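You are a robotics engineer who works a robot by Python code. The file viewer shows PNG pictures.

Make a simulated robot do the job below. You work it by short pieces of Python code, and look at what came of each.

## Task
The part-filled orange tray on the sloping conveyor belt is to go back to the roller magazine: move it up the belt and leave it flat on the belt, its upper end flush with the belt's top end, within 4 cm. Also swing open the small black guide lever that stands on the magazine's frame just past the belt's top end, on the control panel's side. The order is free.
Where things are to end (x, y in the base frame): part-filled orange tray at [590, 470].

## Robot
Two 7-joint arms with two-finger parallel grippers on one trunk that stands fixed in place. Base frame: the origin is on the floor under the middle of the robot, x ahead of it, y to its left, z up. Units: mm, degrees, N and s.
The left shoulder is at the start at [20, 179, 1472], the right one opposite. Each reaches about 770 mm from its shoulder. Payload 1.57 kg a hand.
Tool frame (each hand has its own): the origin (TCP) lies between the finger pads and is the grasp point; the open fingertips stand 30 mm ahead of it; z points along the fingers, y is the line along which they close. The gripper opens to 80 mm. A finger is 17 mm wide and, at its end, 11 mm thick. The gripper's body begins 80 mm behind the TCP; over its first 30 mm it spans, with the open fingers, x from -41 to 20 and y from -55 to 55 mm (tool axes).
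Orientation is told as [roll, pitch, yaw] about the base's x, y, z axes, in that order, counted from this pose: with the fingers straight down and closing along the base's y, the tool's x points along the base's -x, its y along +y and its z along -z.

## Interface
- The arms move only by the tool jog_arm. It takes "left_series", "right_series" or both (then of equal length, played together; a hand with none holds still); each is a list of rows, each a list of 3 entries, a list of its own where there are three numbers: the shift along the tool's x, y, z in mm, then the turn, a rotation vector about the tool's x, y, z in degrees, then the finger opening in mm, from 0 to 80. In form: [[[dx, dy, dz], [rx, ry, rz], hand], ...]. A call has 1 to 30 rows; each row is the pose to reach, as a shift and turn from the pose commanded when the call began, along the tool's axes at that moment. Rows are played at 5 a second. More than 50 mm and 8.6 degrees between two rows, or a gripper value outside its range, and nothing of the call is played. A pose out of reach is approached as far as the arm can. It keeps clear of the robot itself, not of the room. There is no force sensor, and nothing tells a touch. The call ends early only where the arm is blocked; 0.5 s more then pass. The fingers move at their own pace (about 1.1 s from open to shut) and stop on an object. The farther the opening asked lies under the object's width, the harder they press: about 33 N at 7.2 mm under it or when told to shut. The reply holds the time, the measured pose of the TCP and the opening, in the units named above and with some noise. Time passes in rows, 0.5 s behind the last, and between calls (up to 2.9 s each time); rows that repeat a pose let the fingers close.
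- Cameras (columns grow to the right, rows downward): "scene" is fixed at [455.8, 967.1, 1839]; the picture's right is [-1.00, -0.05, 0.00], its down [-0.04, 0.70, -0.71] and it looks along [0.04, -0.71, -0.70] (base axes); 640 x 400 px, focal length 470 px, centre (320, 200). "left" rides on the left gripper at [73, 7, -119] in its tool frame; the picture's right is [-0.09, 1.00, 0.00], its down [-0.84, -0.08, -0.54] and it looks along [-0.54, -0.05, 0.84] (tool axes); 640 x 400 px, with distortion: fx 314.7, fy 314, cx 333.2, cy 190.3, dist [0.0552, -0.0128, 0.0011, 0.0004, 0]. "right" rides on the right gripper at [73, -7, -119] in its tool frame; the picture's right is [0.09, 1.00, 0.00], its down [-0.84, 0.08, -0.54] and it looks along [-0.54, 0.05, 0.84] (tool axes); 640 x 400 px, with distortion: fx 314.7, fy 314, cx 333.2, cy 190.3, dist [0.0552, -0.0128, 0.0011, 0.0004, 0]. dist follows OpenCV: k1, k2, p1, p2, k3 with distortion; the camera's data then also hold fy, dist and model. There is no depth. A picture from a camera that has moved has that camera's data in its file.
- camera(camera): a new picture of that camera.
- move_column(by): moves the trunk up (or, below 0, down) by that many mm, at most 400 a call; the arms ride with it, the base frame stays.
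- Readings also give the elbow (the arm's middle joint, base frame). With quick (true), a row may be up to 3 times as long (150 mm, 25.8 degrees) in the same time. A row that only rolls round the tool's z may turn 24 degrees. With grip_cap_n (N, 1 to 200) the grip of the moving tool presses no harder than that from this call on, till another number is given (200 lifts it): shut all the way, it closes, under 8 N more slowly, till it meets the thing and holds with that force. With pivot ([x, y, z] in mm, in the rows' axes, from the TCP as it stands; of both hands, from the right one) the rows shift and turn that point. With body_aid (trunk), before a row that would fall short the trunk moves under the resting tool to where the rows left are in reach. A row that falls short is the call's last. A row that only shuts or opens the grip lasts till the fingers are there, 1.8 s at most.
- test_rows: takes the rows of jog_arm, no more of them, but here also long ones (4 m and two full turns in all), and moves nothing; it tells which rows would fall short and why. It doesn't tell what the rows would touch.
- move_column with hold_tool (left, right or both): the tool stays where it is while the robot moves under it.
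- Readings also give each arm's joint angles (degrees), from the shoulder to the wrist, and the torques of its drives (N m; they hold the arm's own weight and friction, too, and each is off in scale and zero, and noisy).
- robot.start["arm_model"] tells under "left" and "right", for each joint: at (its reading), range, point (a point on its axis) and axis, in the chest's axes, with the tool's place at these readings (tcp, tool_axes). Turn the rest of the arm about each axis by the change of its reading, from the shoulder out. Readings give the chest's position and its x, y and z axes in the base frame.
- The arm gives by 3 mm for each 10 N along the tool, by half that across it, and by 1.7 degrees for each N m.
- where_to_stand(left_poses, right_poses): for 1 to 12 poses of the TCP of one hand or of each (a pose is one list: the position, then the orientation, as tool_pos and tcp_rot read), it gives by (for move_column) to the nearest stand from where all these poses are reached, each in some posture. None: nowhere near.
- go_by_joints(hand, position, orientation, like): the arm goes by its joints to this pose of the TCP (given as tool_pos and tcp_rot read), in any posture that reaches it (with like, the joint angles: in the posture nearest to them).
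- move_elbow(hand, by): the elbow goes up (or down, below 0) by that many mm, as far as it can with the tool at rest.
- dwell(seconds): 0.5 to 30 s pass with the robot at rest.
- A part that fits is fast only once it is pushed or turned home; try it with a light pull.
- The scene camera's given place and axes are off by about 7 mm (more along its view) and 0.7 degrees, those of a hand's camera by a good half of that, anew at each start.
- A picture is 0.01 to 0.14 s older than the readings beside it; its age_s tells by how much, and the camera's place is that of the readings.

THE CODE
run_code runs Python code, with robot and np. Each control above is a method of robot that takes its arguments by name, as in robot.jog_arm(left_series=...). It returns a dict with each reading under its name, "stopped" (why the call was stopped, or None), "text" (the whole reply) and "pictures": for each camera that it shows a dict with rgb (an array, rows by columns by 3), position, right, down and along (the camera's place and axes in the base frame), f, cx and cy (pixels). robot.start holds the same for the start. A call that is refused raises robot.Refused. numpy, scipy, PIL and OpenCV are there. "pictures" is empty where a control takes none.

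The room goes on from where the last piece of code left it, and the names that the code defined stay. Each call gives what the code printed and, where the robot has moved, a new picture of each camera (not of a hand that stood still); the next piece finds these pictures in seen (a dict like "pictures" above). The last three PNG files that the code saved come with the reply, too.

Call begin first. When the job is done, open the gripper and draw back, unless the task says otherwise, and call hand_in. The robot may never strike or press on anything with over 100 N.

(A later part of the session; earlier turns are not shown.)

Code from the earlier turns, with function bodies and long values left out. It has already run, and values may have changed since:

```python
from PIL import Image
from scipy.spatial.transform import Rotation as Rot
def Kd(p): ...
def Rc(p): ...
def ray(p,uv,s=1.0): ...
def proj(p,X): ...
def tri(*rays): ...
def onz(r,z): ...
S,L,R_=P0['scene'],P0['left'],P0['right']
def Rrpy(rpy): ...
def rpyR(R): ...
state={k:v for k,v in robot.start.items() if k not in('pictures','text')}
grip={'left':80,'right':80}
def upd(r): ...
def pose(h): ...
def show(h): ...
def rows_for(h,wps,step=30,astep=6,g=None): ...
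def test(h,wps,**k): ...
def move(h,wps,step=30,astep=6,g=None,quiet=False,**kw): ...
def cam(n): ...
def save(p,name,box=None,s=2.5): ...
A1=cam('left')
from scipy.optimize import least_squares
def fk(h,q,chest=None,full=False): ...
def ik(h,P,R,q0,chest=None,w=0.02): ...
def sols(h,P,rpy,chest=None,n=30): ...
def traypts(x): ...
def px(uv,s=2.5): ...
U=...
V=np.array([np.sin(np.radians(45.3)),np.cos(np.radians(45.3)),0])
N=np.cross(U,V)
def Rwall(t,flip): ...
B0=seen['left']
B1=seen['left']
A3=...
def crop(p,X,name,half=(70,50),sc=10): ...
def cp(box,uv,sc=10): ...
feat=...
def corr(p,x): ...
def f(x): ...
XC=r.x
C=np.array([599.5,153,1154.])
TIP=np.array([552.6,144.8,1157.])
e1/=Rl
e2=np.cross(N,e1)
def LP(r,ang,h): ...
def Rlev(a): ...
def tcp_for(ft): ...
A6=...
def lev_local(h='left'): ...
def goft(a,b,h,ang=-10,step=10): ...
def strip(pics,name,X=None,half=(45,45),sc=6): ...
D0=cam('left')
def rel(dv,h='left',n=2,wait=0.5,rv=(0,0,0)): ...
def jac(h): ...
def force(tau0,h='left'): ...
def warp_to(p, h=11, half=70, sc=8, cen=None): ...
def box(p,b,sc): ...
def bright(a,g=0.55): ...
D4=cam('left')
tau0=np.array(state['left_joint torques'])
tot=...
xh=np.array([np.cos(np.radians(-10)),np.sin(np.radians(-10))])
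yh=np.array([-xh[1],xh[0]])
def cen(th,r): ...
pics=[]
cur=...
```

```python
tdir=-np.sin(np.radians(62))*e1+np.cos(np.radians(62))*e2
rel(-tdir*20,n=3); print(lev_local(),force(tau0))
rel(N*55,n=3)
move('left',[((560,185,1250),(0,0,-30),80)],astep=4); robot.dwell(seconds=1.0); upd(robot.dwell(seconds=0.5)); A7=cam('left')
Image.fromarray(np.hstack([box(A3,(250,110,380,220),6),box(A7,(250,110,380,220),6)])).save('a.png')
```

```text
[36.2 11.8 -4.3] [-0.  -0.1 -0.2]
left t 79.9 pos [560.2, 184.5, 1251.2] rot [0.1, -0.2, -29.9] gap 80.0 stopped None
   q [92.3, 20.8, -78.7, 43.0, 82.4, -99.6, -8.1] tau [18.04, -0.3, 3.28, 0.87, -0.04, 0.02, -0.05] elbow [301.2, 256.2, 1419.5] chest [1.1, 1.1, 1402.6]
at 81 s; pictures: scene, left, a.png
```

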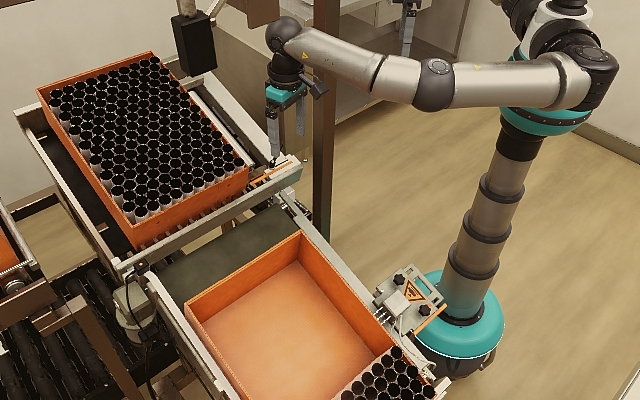

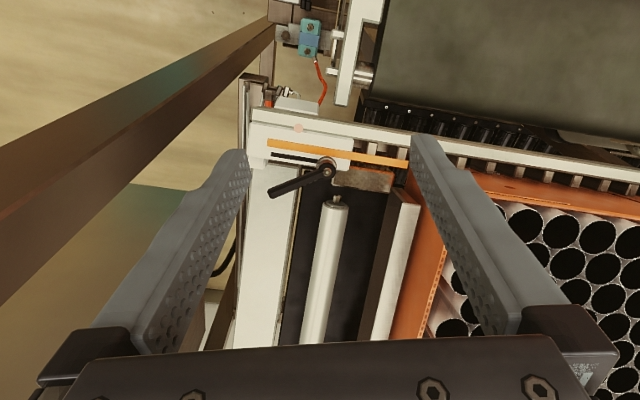

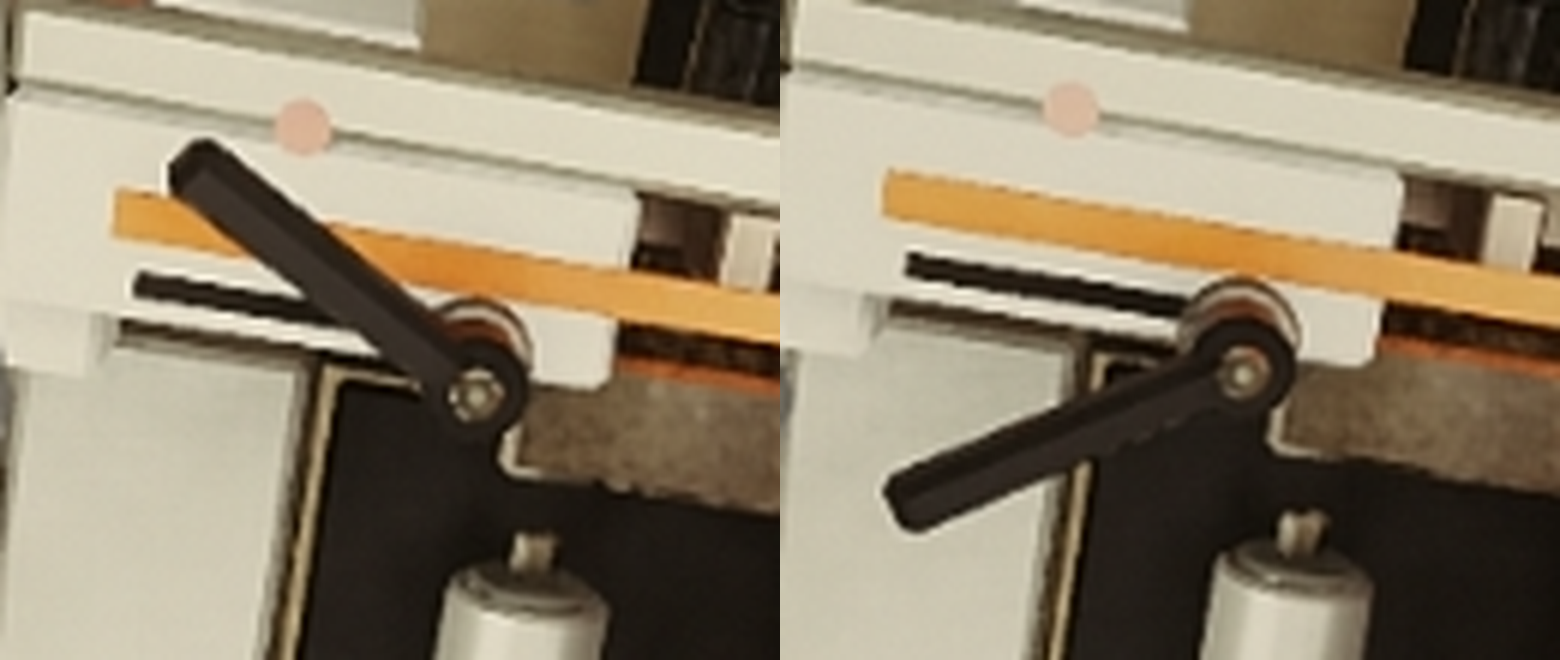

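```python
UN=np.array([517.5,351,1150.])
for fl in (1,-1): print(rpyR(Rwall(40,fl)))
G=UN+V*120
Rg=Rwall(40,-1)
w=[((540,300,1290),(0,0,0)),(G+N*110-V*30,Rg)]
r=test('left',w,astep=7)
if 'every row' in r['text']:
    move('left',w,astep=7); upd(robot.dwell(seconds=0.5)); E1=cam('left'); save(E1,'a.png')
```

```text
[  23.    37.7 -120.8]
[-23.  -37.7  59.2]
15 every row is in reach
left t 84.7 pos [558.1, 436.6, 1255.2] rot [-23.1, -37.8, 59.1] gap 80.0 stopped None
   q [79.1, 65.7, -74.5, 84.5, 54.0, -63.9, 75.1] tau [11.94, 2.07, 6.24, 1.08, -0.44, 0.36, 0.03] elbow [165.1, 433.0, 1387.7] chest [0.1, 0.1, 1407.0]
at 85 s; pictures: scene, left, a.png
```

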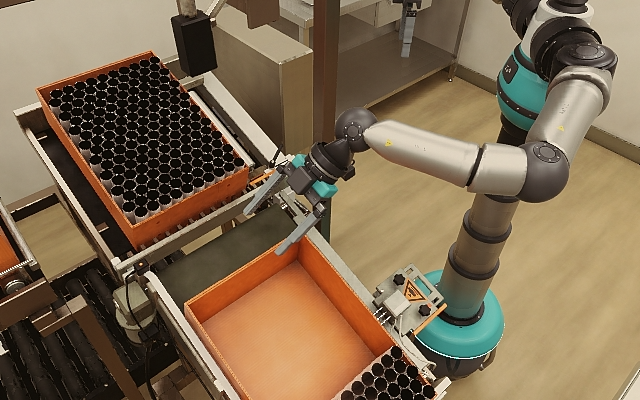

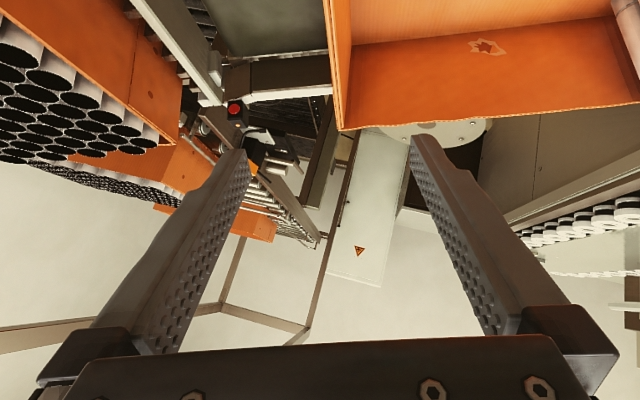

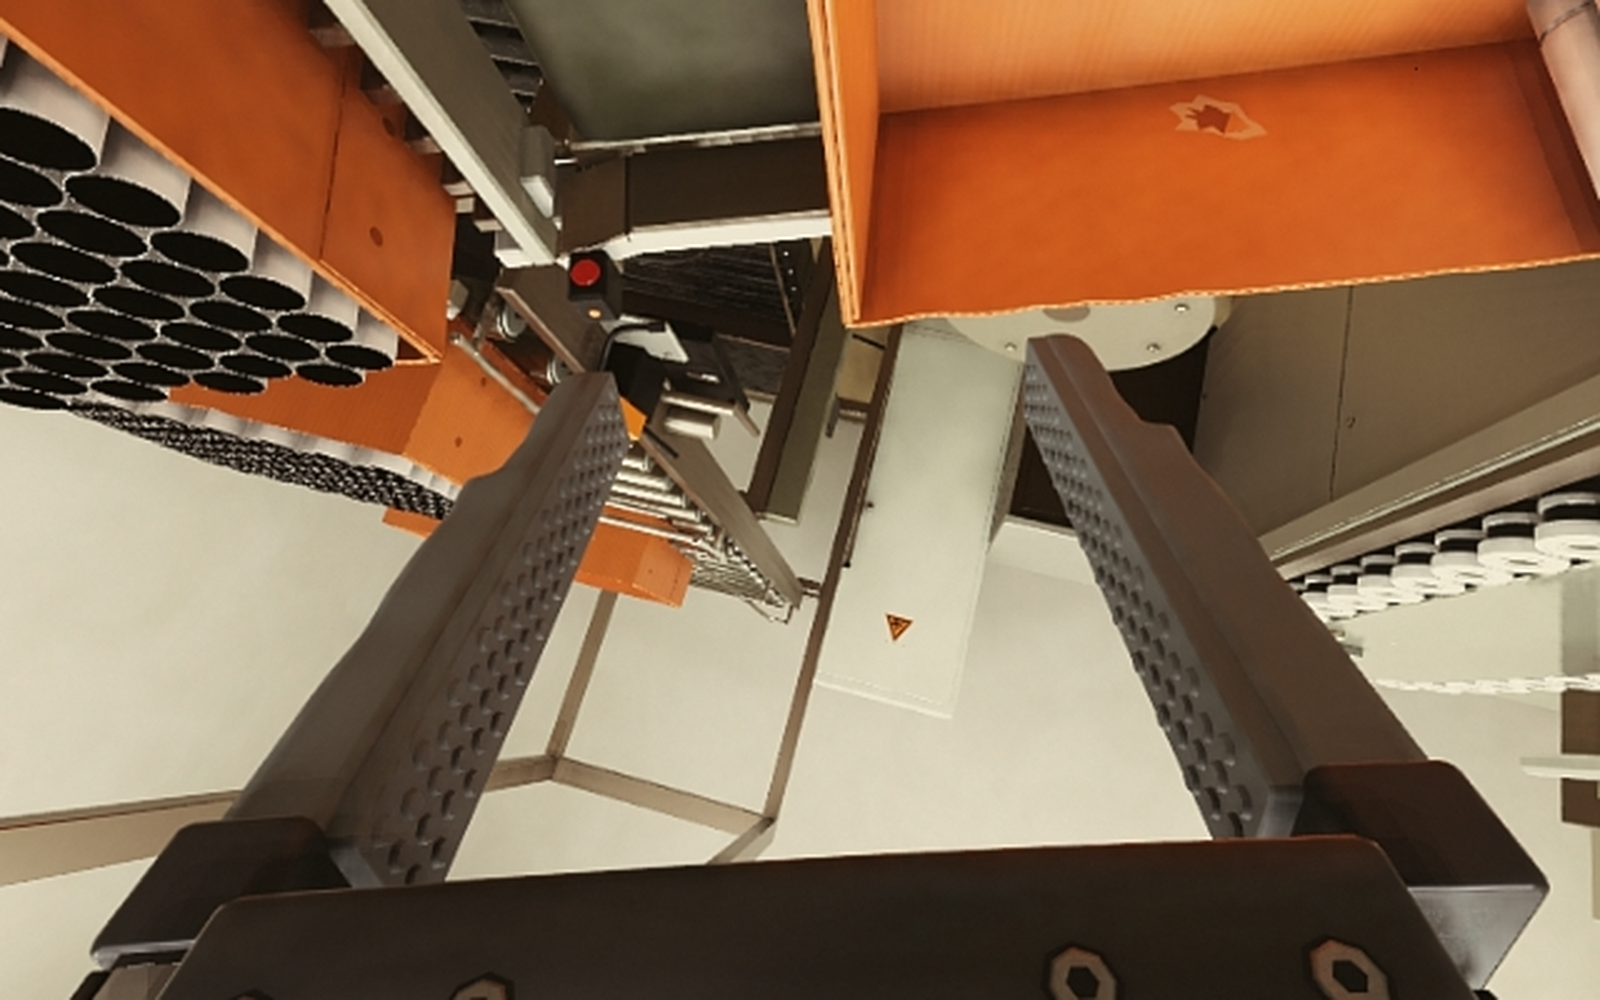

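```python
rows=[[[0,0,0],[0,0,15.*(i+1)],80] for i in range(12)]
rows[-1][1][2]=179.9
r=robot.test_rows(left_series=rows); print(r['text'])
if 'every row' in r['text']:
    upd(robot.jog_arm(left_series=rows)); show('left'); upd(robot.dwell(seconds=0.5)); E2=cam('left'); save(E2,'a.png')
```

```text
every row is in reach
left t 88.1 pos [558.1, 438.1, 1254.7] rot [22.7, 37.6, -121.0] gap 80.0 stopped None
   q [89.6, 66.2, -90.6, 84.1, 57.4, -59.0, -101.3] tau [12.83, 0.02, 6.24, 0.44, -0.27, 0.42, -0.01] elbow [160.8, 435.7, 1412.1] chest [0.1, -0.1, 1415.3]
at 89 s; pictures: scene, left, a.png
```

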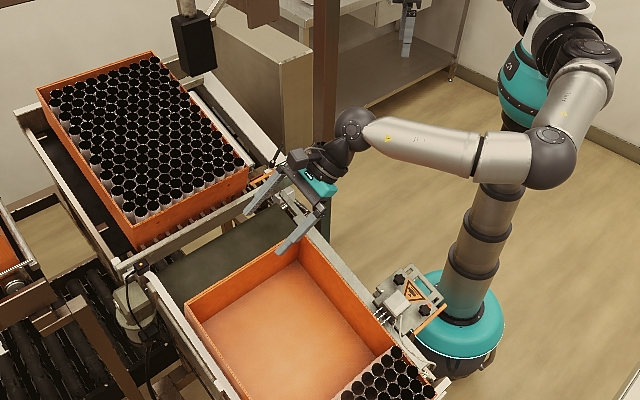

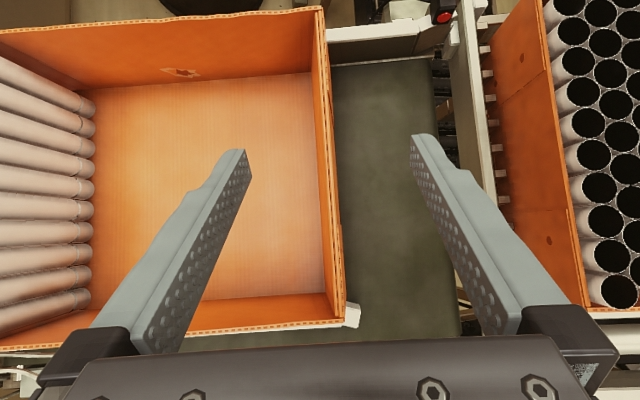

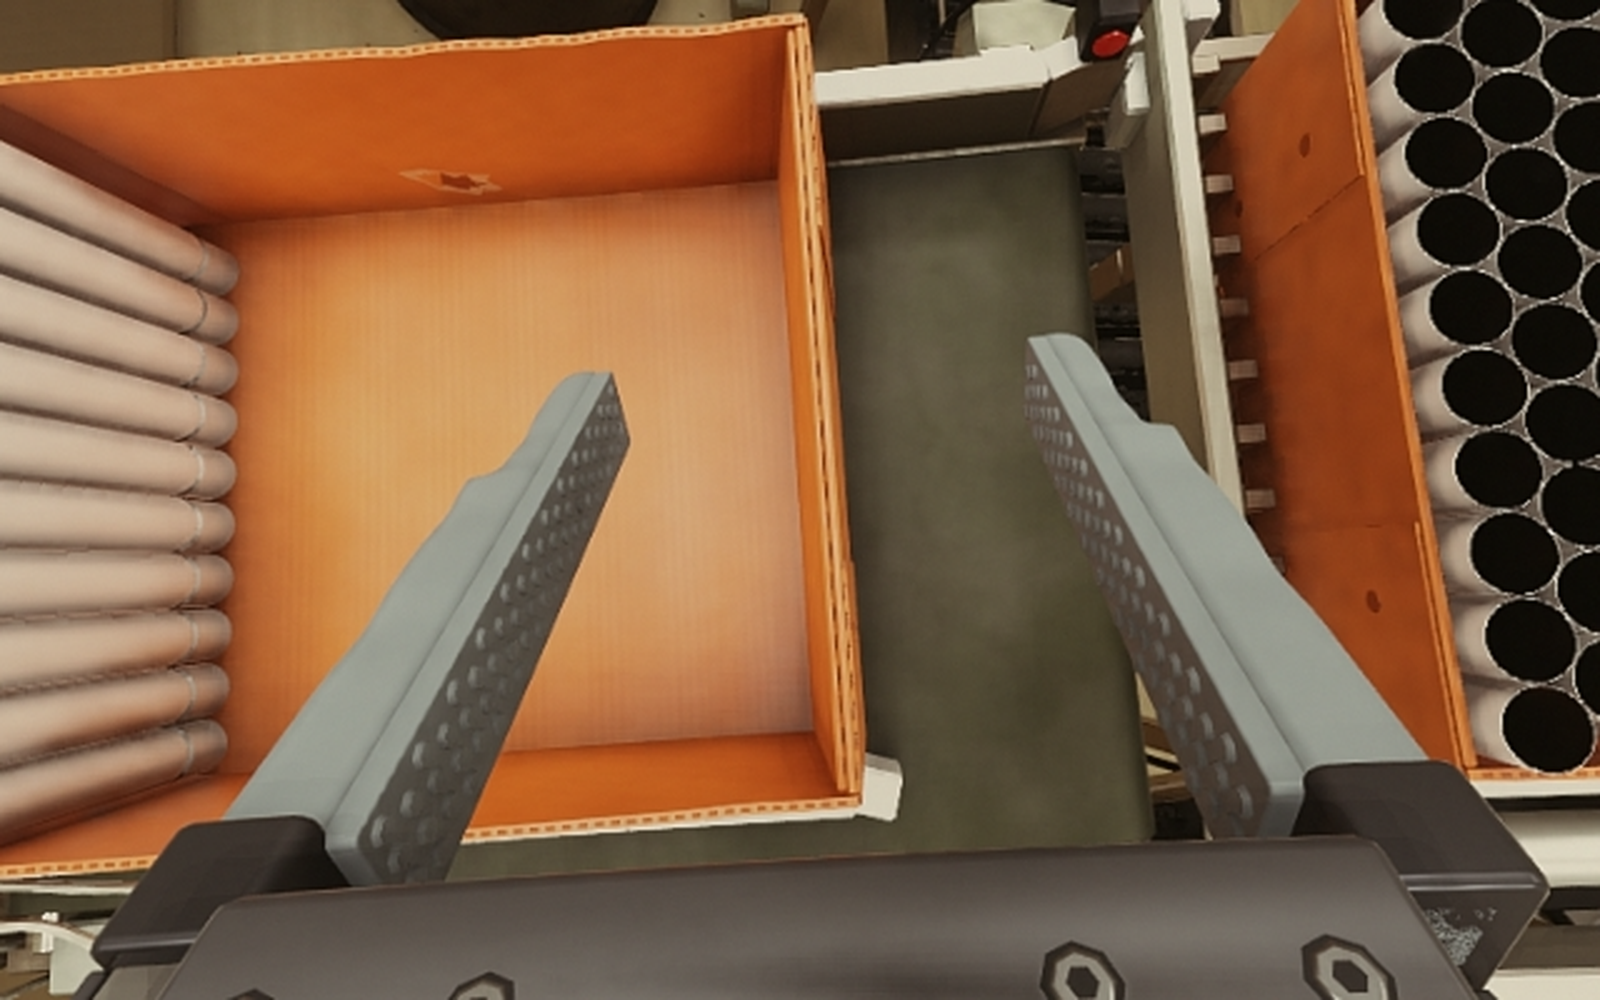

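```python
feat['un'].append((E2,px((861,805)))); feat['uf']+= [(E2,px((805,15))),(E1,px((846,328)))]
feat['full'].append((E2,px((1466,778))))
feat['full2']=[(A1,px((1494,505))),(E1,px((442,362)))]
feat['red']=[(A1,px((1457,361))),(E1,px((586,272))),(E2,px((1108,44)))]
feat['dot'].append((A6,cp((200,60),(556,272),5))); 
feat['flfar']=[(L,px((1048,672))),(E1,px((881,113))),(E2,px((778,181)))]
feat['flnear']=[(L,px((865,553))),(E2,px((812,732)))]
feat['mark']=[(E1,px((1212,116))),(E2,px((458,181))),(B1,np.array((542,112.))),(B0,np.array((525.5,146.5)))]
def f(x):
    out=[x[:3]/0.4,x[3:6]/3]
    for k,o in feat.items():
        if k in('tipc',): continue
        pc=[corr(p,x) for p,uv in o]; X,_=tri(*[ray(p,uv) for p,(_,uv) in zip(pc,o)])
        out+=[(proj(p,X)[0]-uv)/1.0 for p,(_,uv) in zip(pc,o)]
    return np.concatenate(out)
r=least_squares(f,XC,loss='soft_l1'); XC=r.x; print(np.round(XC,2).tolist(),np.std(r.fun))
FP={}
for k,o in feat.items():
    X,e=tri(*[ray(corr(p,XC),uv) for p,uv in o]); FP[k]=X
UN=FP['un']
def uvn(X): d=np.array(X)-UN; return np.array([d@U,d@V,d@N])
for k,o in feat.items():
    X,e=tri(*[ray(corr(p,XC),uv) for p,uv in o]); print(k,X,uvn(X),e)
def onn(p,uv,n):
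    o,v=ray(corr(p,XC),uv); t=(n-(o-UN)@N)/(v@N); return uvn(o+v*t)
print('far rim',[onn(E2,px(a),0) for a in[(0,77),(400,47),(800,15)]])
print('near rim',[onn(E2,px(a),0) for a in[(0,874),(500,838),(860,805)]])
print('far rim E1',[onn(E1,px(a),0) for a in[(1595,258),(1200,296),(846,328)]])
print('wall in/out',onn(E2,px((815,400)),0),onn(E2,px((840,400)),0))
for nn in(-90,-105): print('belt end',[onn(E2,px(a),nn) for a in[(1077,150),(1095,330),(1152,830)]])
print('bar',[onn(E2,px(a),-75) for a in[(1160,10),(1195,300),(1215,300)]])
print('low corners',onn(L,px((1268,50)),0),onn(L,px((1505,343)),0))
```

```text
[-0.32, 0.47, -0.05, 0.81, -3.54, 5.15] 1.246689498102488
hub [ 600.5  153.7 1147.6] [189.5 -81.9 -55.1] [0.7 0.6 0.2 0.1]
dot [ 566.5  148.2 1117.3] [ 161.1 -109.9  -77.7] [1.3 0.4 0.4 0.1 1.4]
or1 [ 557.4  124.4 1123.5] [ 173.  -133.1  -75.1] [0.6 0.5 0.2 0.2]
or2 [ 561.8  119.6 1125.2] [ 179.8 -133.3  -75.4] [1.  0.7 0.3 0.4]
slot [ 568.8  118.6 1126.9] [ 185.7 -129.1  -75.6] [0.7 0.6 0.1 0.2]
tiptop [ 554.2  145.1 1152.7] [ 166.  -120.8  -42. ] [0.6 0.5 0.7]
tipc [ 553.4  145.6 1150.5] [ 164.4 -121.   -43.9] [0.7 0.9 0.5 0.6]
frame [ 604.1  116.2 1098.7] [ 202.2 -105.7 -110.7] [1.1 1.  0.4 0.4]
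platec [ 620.6  161.8 1125.5] [190.7 -61.9 -78.7] [1.6 0.8 0.8 0.5]
barc [ 533.5  128.  1114.8] [ 152.  -147.6  -77.3] [0.6 0.8 0.5]
un [ 519.9  351.5 1141.4] [0. 0. 0.] [0.4 2.8 0.6 1.5 1.4]
uf [ 707.2  536.8 1140.7] [ -0.2 263.5  -0.7] [1.5 0.7 1.3 0.6 0.5]
full [ 638.6  233.1 1195.2] [176.    1.1  -0.7] [1.4 0.3 1.6 1.2]
full2 [ 826.1  418.3 1194.1] [176.  264.6  -1.8] [0.4 0.4]
red [ 798.9  454.1 1135.2] [115.3 270.5 -44. ] [0.7 1.2 0.5]
flfar [ 712.5  527.  1032.8] [ -23.3  260.4 -106.6] [0.3 0.1 0.2]
flnear [ 525.2  374.1 1095.8] [-25.9  19.7 -39.5] [9.2 9.2]
mark [ 612.7  629.5 1008.9] [-166.8  261.5  -85.1] [1.  0.7 0.9 1.7]
far rim [array([-281.4,  264.3,   -0. ]), array([-141.8,  264.2,   -0. ]), array([ -2.5, 263. ,   0. ])]
near rim [array([-266. ,   -0.9,    0. ]), array([-111.9,   -1.4,    0. ]), array([-0.5,  1.5,  0. ])]
far rim E1 [array([-295.3,  262. ,   -0. ]), array([-146.4,  261.8,   -0. ]), array([ -0.1, 261.1,   0. ])]
wall in/out [ -6.1 128.6  -0. ] [  2.1 127.9  -0. ]
belt end [array([113., 253., -90.]), array([112.9, 169.9, -90. ]), array([112.2, -38.4, -90. ])]
belt end [array([ 117.6,  260.9, -105. ]), array([ 117.4,  174.2, -105. ]), array([ 116.7,  -43.3, -105. ])]
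bar [array([148.8, 303.8, -75. ]), array([149.7, 174.8, -75. ]), array([157.6, 174. , -75. ])]
low corners [-391.5    1.     0. ] [-392.3  263.6    0. ]
at 89 s; pictures: none, as the robot has not moved
```

```python
def W(u,v,n): return UN+U*u+V*v+N*n
print('block',uvn(tri(ray(corr(E1,XC),px((535,178))),ray(corr(E2,XC),px((1138,105))),ray(corr(A1,XC),px((1385,397))))[0]))
Rg=Rwall(42,1)
test('left',[(W(-2,122,45),Rg,40),(W(-2,125,-3),Rg,40),(W(150,125,-3),Rg,40)])
move('left',[(W(-2,122,45),Rg,40)],step=15); upd(robot.dwell(seconds=0.5)); print(uvn(pose('left')[0]))
```

```text
block [ 144.6  277.1 -102. ]
11 left hand would fall short: row 11 (row 11: the arm is stretched; short by 10.0 mm and 0.0 degrees; the last pose is in reach with the trunk moved by -50.0 mm; with body_aid the robot looks for a place from which the rows are in reach)
left t 90.2 pos [594.4, 448.4, 1182.1] rot [23.3, 39.4, -120.3] gap 39.7 stopped None
   q [80.6, 57.4, -92.0, 68.6, 53.1, -46.4, -99.8] tau [13.87, 2.33, 5.24, 0.6, -0.47, 0.39, 0.03] elbow [201.2, 410.2, 1384.8] chest [0.0, 0.1, 1415.3]
[ -3.3 121.   44.3]
at 91 s; pictures: scene, left
```

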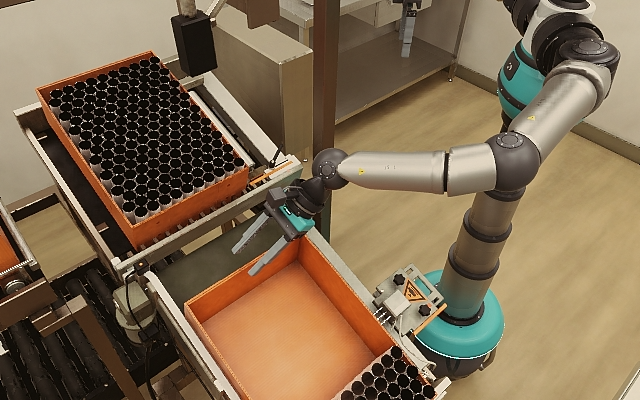

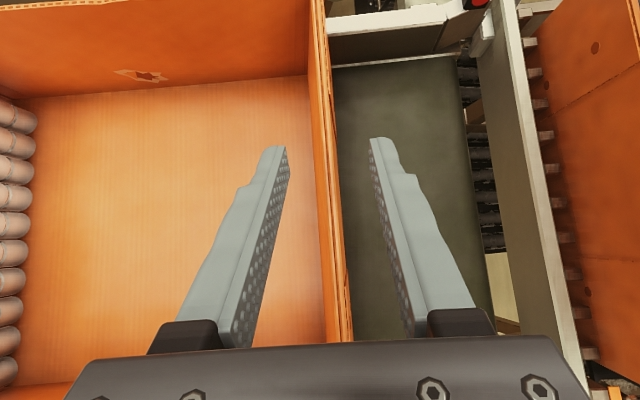

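```python
upd(robot.move_column(by=-55,hold_tool='both')); show('left'); show('right')
move('left',[(W(-3,125,-3),Rg,40)],step=12); upd(robot.dwell(seconds=0.5)); print(uvn(pose('left')[0]))
tau0=np.array(state['left_joint torques']); G0=cam('left')
r=upd(robot.jog_arm(left_series=[[[0,0,0],[0,0,0],25],[[0,0,0],[0,0,0],15],[[0,0,0],[0,0,0],0],[[0,0,0],[0,0,0],0]],grip_cap_n=25)); grip['left']=0
upd(robot.dwell(seconds=0.7)); show('left'); F=force(tau0); print(uvn(pose('left')[0]),F@U,F@V,F@N)
test('left',[(W(140,125,-3),Rg,0)])
```

```text
left t 92.2 pos [596.0, 448.4, 1184.6] rot [23.5, 39.4, -120.3] gap 39.7 stopped None
   q [87.9, 59.1, -91.9, 71.4, 57.3, -52.8, -104.1] tau [12.82, 0.27, 5.82, 0.01, -0.43, 0.54, -0.02] elbow [194.4, 411.9, 1350.6] chest [-0.2, 1.0, 1359.4]
right t 92.2 pos [308.8, -100.0, 1341.0] rot [0.0, 0.0, 0.0] gap 80.1 stopped None
   q [118.5, 40.4, -83.8, 113.1, -59.7, 103.2, -102.6] tau [9.82, -0.46, 3.92, -2.06, -0.09, -0.05, 0.08] elbow [230.7, -344.1, 1479.2] chest [-0.2, 1.0, 1359.4]
left t 93.6 pos [607.5, 441.2, 1136.6] rot [23.7, 39.6, -119.7] gap 39.7 stopped None
   q [82.2, 55.0, -92.6, 66.3, 53.7, -47.3, -99.8] tau [14.0, 1.72, 5.53, 0.53, -0.36, 0.39, -0.03] elbow [210.8, 401.5, 1331.7] chest [-0.3, 1.0, 1359.4]
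[ -3.5 125.4  -4. ]
left t 96.3 pos [608.0, 441.8, 1135.1] rot [22.9, 39.8, -119.8] gap 10.1 stopped None
   q [82.2, 54.6, -92.7, 66.1, 53.3, -48.1, -99.5] tau [15.47, -0.47, 6.51, 1.13, -0.16, 1.24, 0.09] elbow [209.9, 398.8, 1331.9] chest [-0.3, 0.7, 1358.3]
[ -4.1 126.1  -5.3] 3.339426890676574 -0.30122900513875445 0.40353952868312365
5 every row is in reach
at 96 s; pictures: scene, left
```

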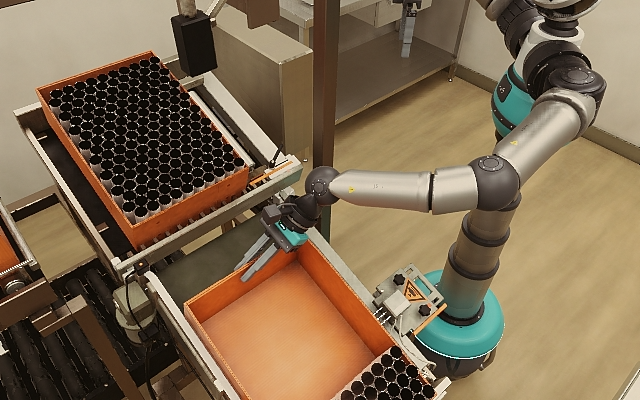

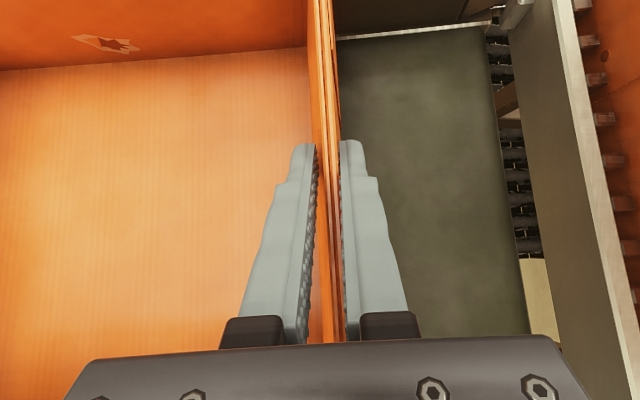

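```python
cmd=0
def pull(d,n=3,dn=0):
    global cmd
    v=Rg.T@(U*d+N*dn)
    r=upd(robot.jog_arm(left_series=[[[float(x) for x in v*(i+1)/n],[0,0,0],float(grip['left'])] for i in range(n)])); cmd+=d
    st=r['stopped']; upd(robot.dwell(seconds=0.5))
    F=force(tau0); Fl=np.array([F@U,F@V,F@N]); p,R=pose('left')
    print(cmd,'uvn',uvn(p),'F',Fl,'rot',Rg@Rot.from_matrix(Rg.T@R).as_rotvec(degrees=True)@np.array([U,V,N]).T,'gap',state['left_finger_gap'],st); return Fl
for i in range(4):
    Fl=pull(10)
    if np.linalg.norm(Fl)>25: break
```

```text
10 uvn [  4.5 126.   -4.7] F [4.2 0.4 0.8] rot [0.4 0.6 0.4] gap 10.1 None
20 uvn [ 14.6 126.   -4.7] F [ 3.8 -0.6  2. ] rot [0.4 0.6 0.5] gap 10.1 None
30 uvn [ 25.1 124.9  -4.9] F [ 3.7 -0.8  1.8] rot [0.5 0.6 0.4] gap 10.1 None
40 uvn [ 35.4 125.6  -6.4] F [ 3.9 -1.1  2.6] rot [0.5 0.7 0.4] gap 10.1 None
at 102 s; pictures: scene, left
```

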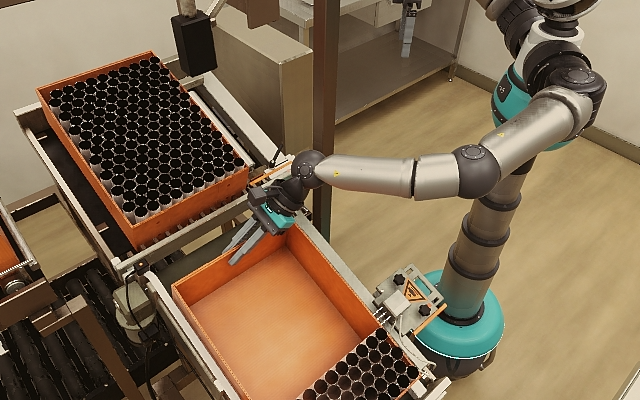

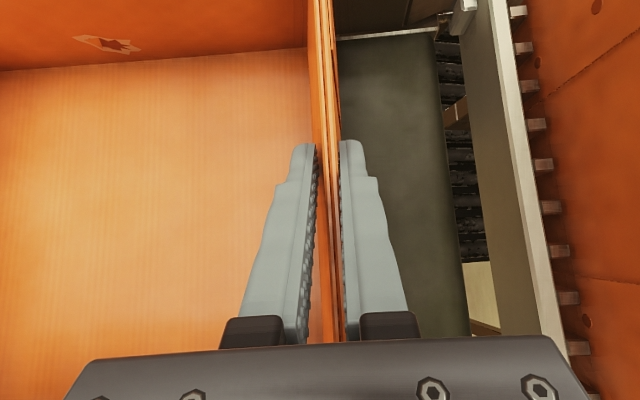

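```python
for i in range(4):
    Fl=pull(15,n=4)
    if np.linalg.norm(Fl)>12: break
G1=cam('left'); save(G1,'a.png'); save(cam('scene'),'b.png',(100,150,420,400),5)
```

```text
55 uvn [ 49.3 125.6  -5. ] F [ 3.6 -0.7  2.2] rot [0.5 0.6 0.3] gap 10.1 None
70 uvn [ 65.3 126.3  -3.9] F [ 3.6 -1.9  3. ] rot [0.5 0.5 0.3] gap 10.1 None
85 uvn [ 80.9 124.7  -5.2] F [ 3.2 -0.9  1.7] rot [0.5 0.6 0.3] gap 10.1 None
100 uvn [ 94.5 125.9  -5.3] F [ 3.8 -1.1  2.7] rot [0.4 0.6 0.4] gap 10.1 None
at 109 s; pictures: scene, left, a.png, b.png
```

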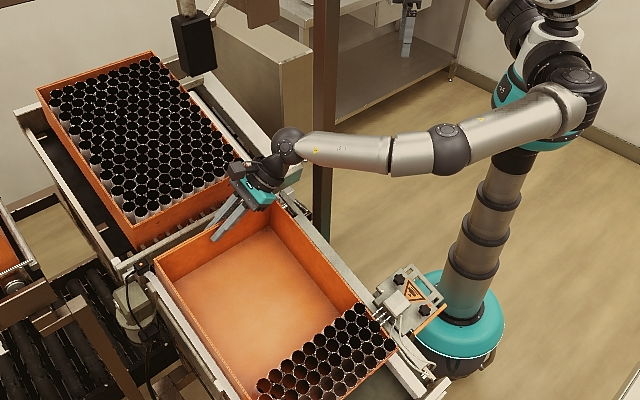

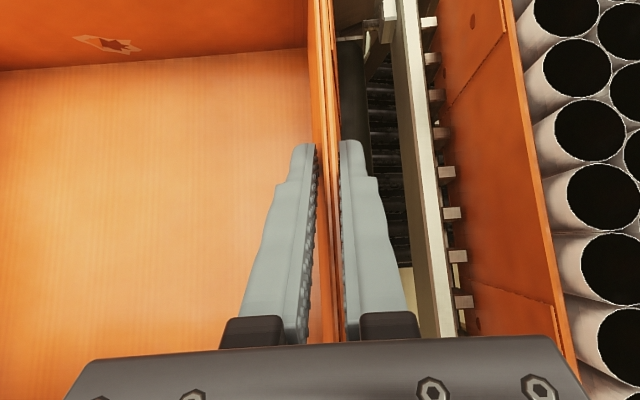

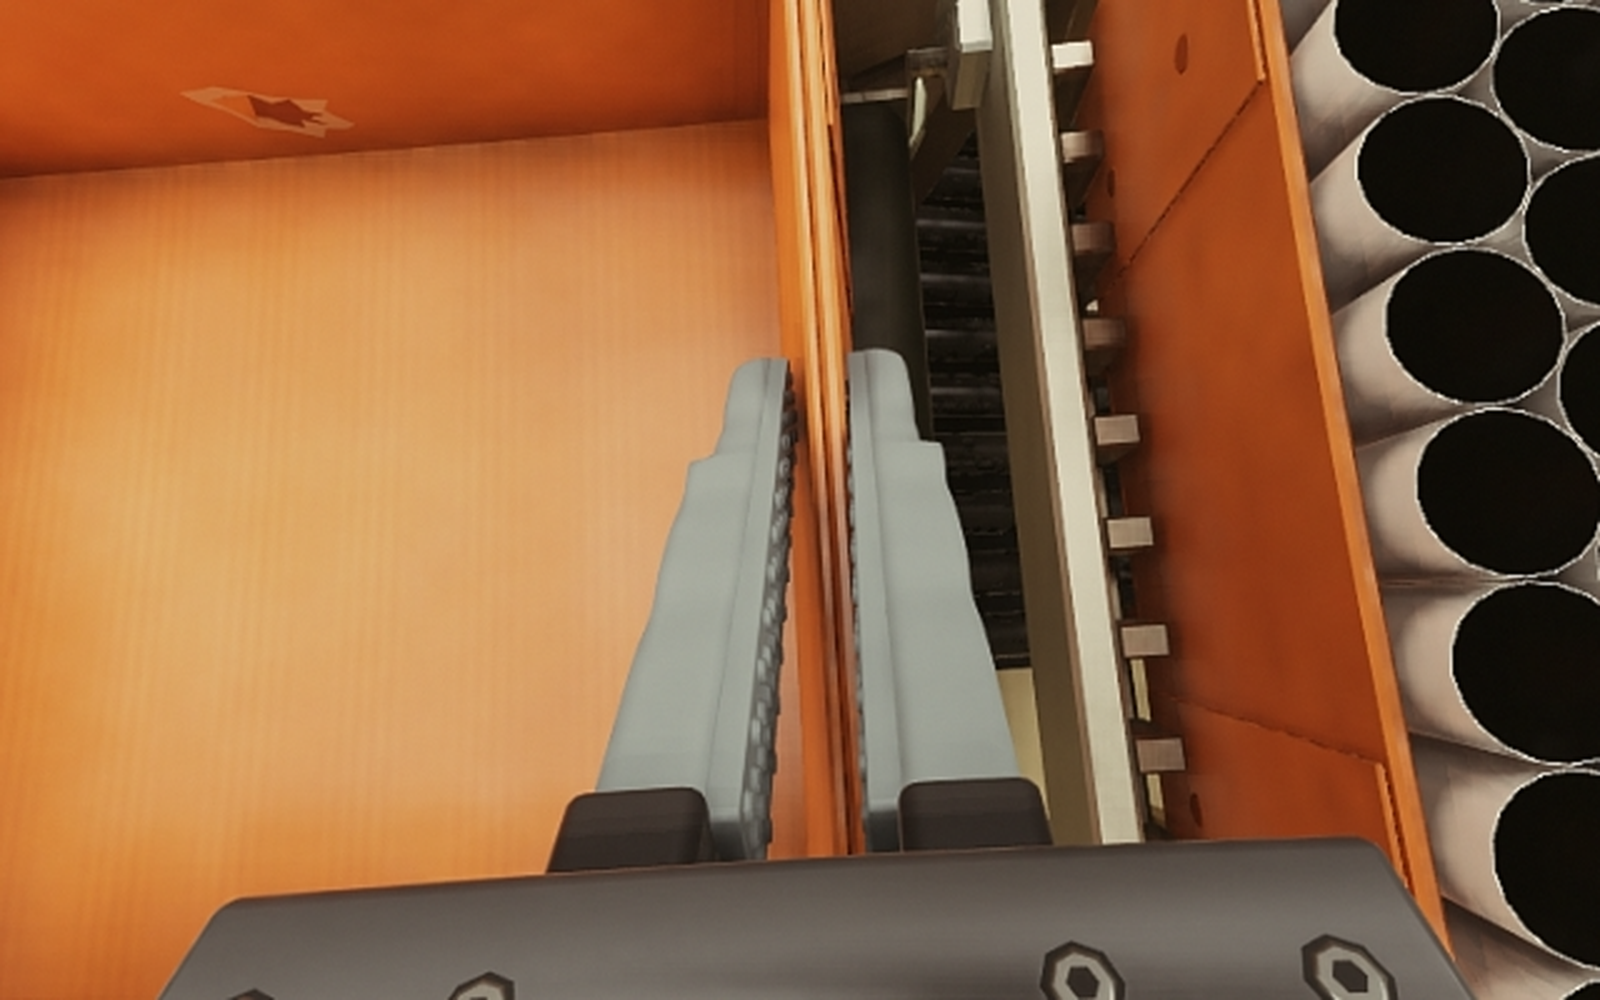

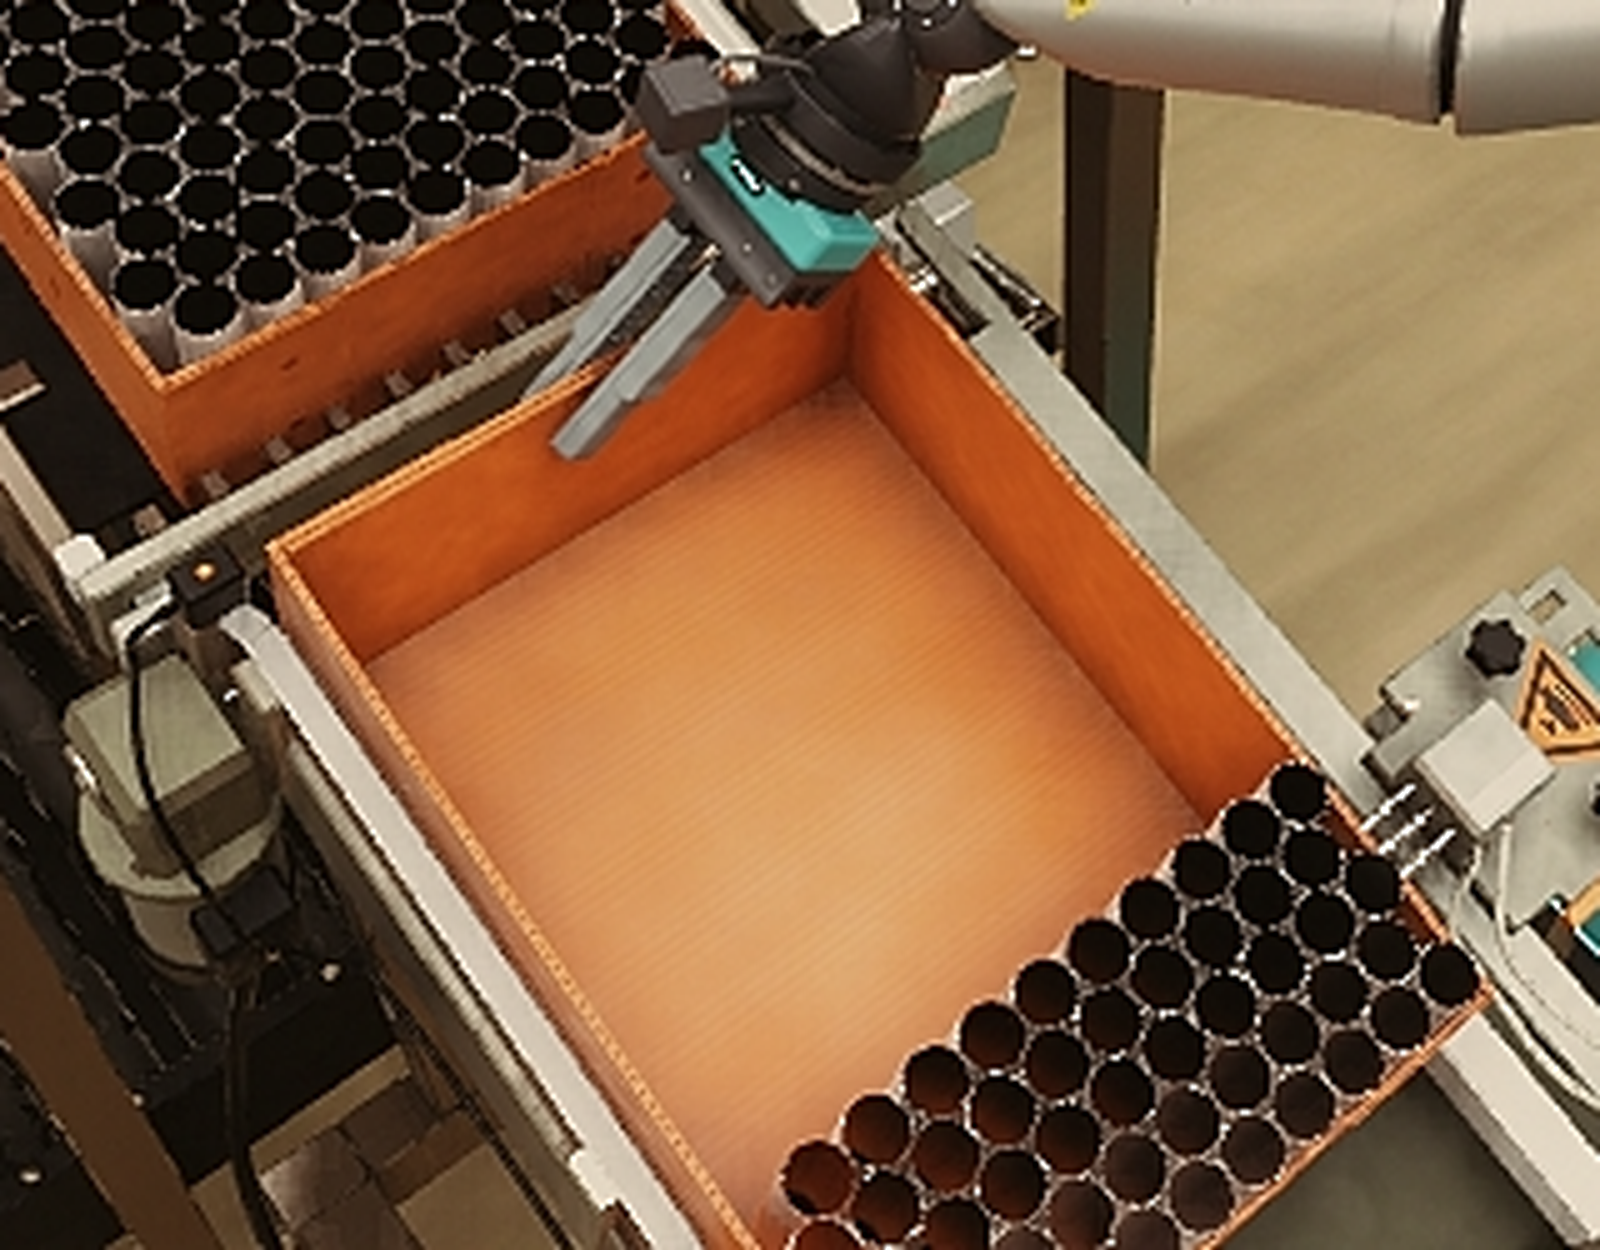

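```python
print('belt edge',[onn(G1,px(a),-125) for a in[(908,120),(925,330)]])
for d in (8,6,6):
    Fl=pull(d)
    if np.linalg.norm(Fl)>8: break
G2=cam('left'); save(G2,'a.png')
```

```text
belt edge [array([ 123.1,  268.7, -125. ]), array([ 123.1,  192.8, -125. ])]
108 uvn [104.6 125.   -4.6] F [ 3.  -1.5  3.2] rot [0.4 0.5 0.3] gap 10.1 None
114 uvn [108.2 125.6  -5.4] F [ 3.9 -1.   3.2] rot [0.3 0.6 0.3] gap 10.1 None
120 uvn [115.1 126.7  -4.8] F [ 3.9 -1.6  3.6] rot [0.3 0.6 0.3] gap 10.1 None
at 113 s; pictures: scene, left, a.png
```

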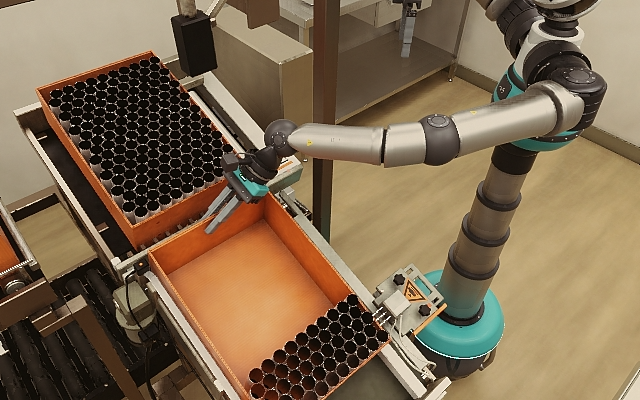

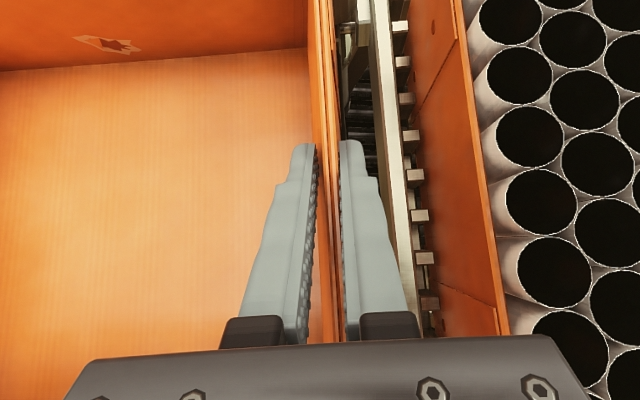

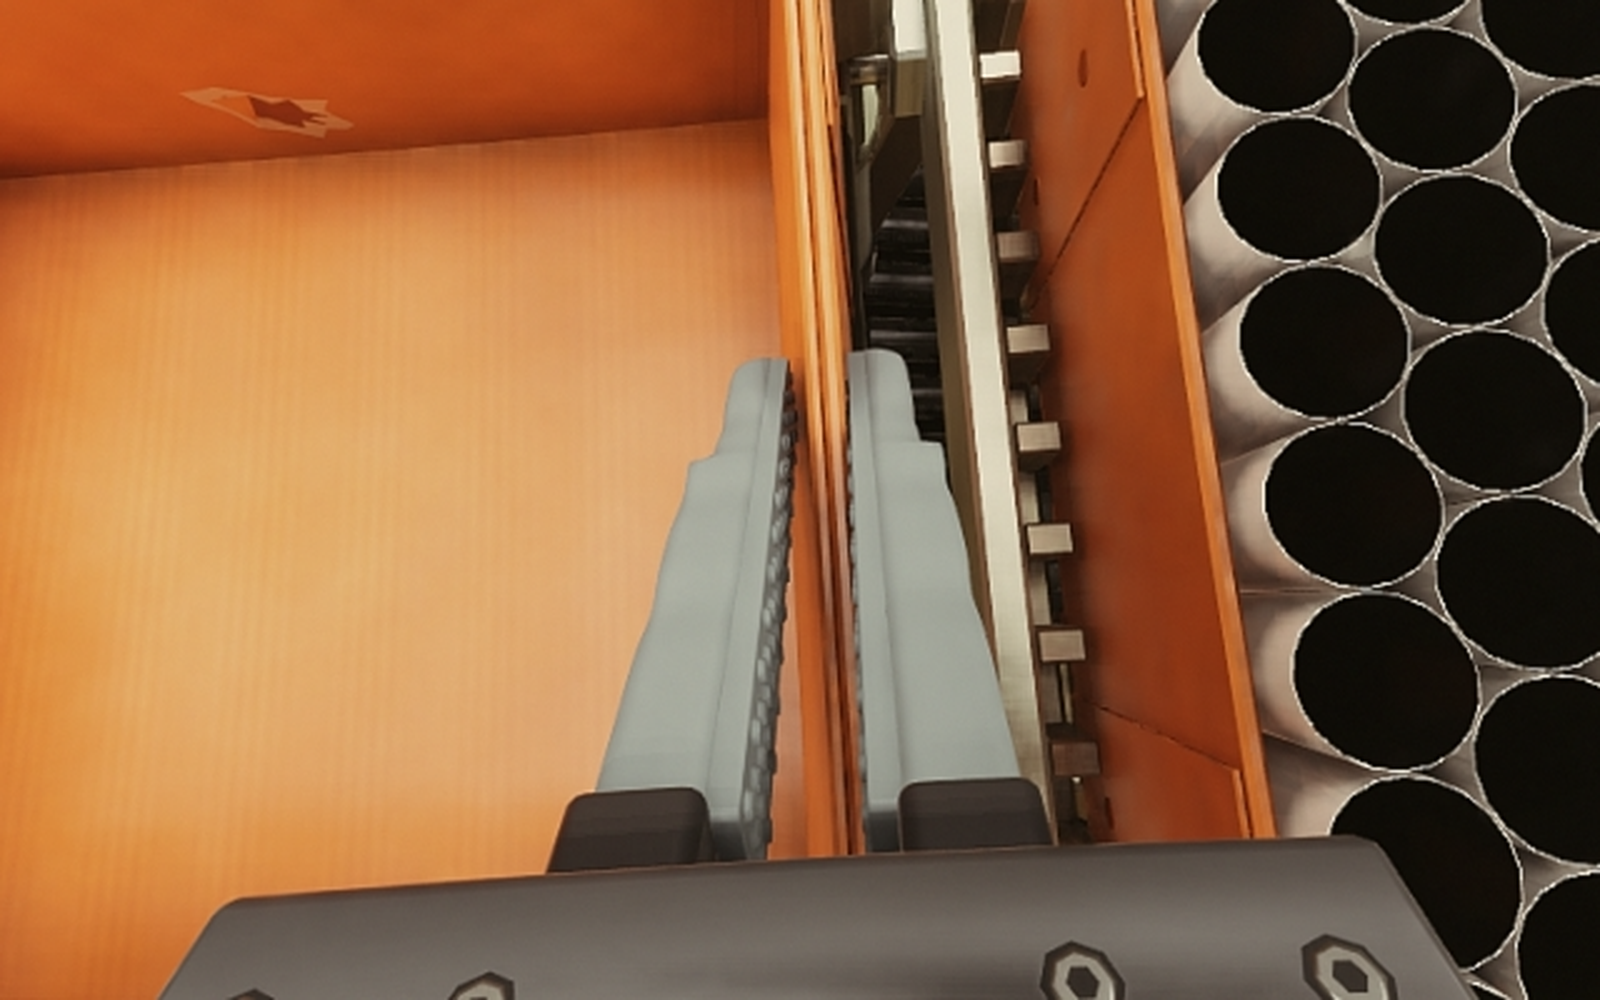

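```python
pull(3,dn=-1.5)
r=upd(robot.jog_arm(left_series=[[[0,0,0],[0,0,0],g] for g in (14,18,24,30,34,34)])); grip['left']=34
upd(robot.dwell(seconds=1)); H1=cam('left'); show('left')
upd(robot.dwell(seconds=4)); H2=cam('left')
Image.fromarray(np.hstack([box(H1,(240,0,460,350),3),box(H2,(240,0,460,350),3)])).save('a.png')
```

```text
123 uvn [118.2 125.   -4.5] F [ 4.  -1.6  3.1] rot [0.4 0.6 0.4] gap 10.1 None
left t 117.2 pos [690.5, 357.9, 1172.9] rot [23.6, 39.7, -119.3] gap 33.7 stopped None
   q [85.6, 29.4, -88.7, 36.5, 58.0, -50.6, -108.8] tau [17.57, 0.46, 3.6, 0.26, -0.3, 0.5, -0.04] elbow [286.6, 296.0, 1338.8] chest [0.9, -0.0, 1358.3]
at 121 s; pictures: scene, left, a.png
```

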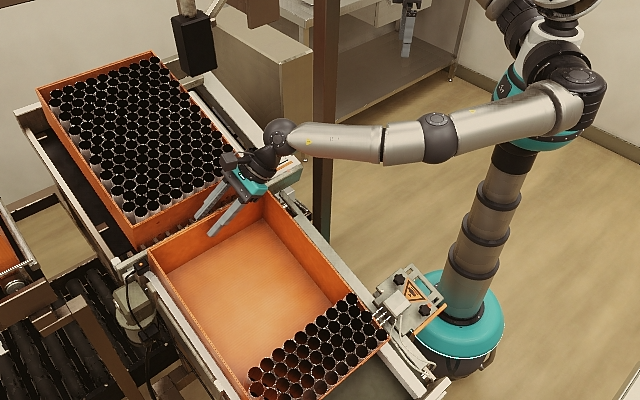

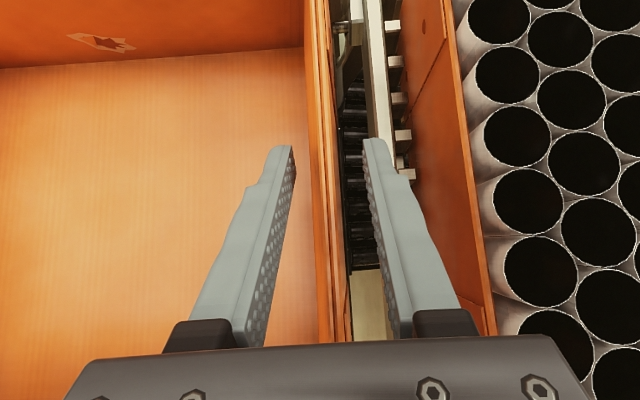

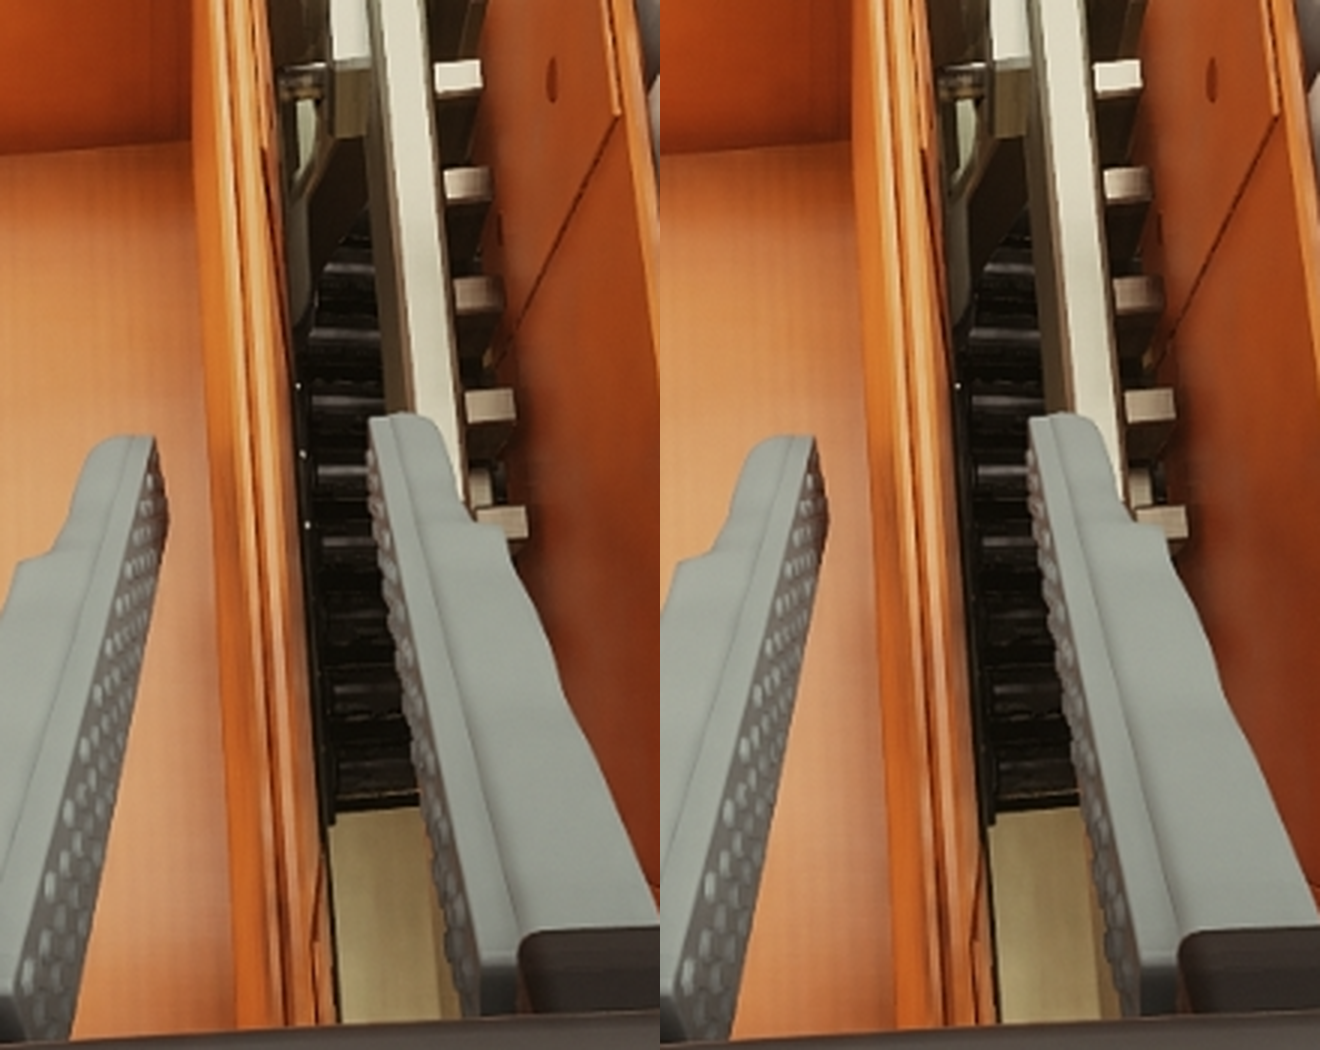

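```python
w=[(W(119,100,50),Rg,34),(W(100,85,120),Rg,34)]
r=test('left',w,step=15)
if 'every row' in r['text']:
    move('left',w,step=15); move('left',[(W(100,85,120),Rg,80)]); upd(robot.dwell(seconds=1.2)); J1=cam('left'); save(J1,'a.png')
```

```text
10 every row is in reach
left t 123.7 pos [620.8, 371.1, 1286.1] rot [23.6, 39.7, -119.9] gap 33.7 stopped None
   q [98.4, 48.8, -88.7, 70.8, 58.3, -68.9, -102.3] tau [14.84, -0.39, 5.53, 0.61, -0.41, 0.41, -0.13] elbow [231.3, 381.7, 1391.2] chest [0.6, -0.1, 1359.3]
left t 124.5 pos [620.6, 370.6, 1286.3] rot [24.0, 39.2, -119.6] gap 80.1 stopped None
   q [98.3, 48.9, -88.5, 70.7, 58.7, -68.9, -102.3] tau [14.82, -0.64, 5.51, 0.68, -0.47, 0.45, -0.04] elbow [231.3, 381.7, 1391.2] chest [0.5, 0.0, 1359.3]
at 126 s; pictures: scene, left, a.png
```

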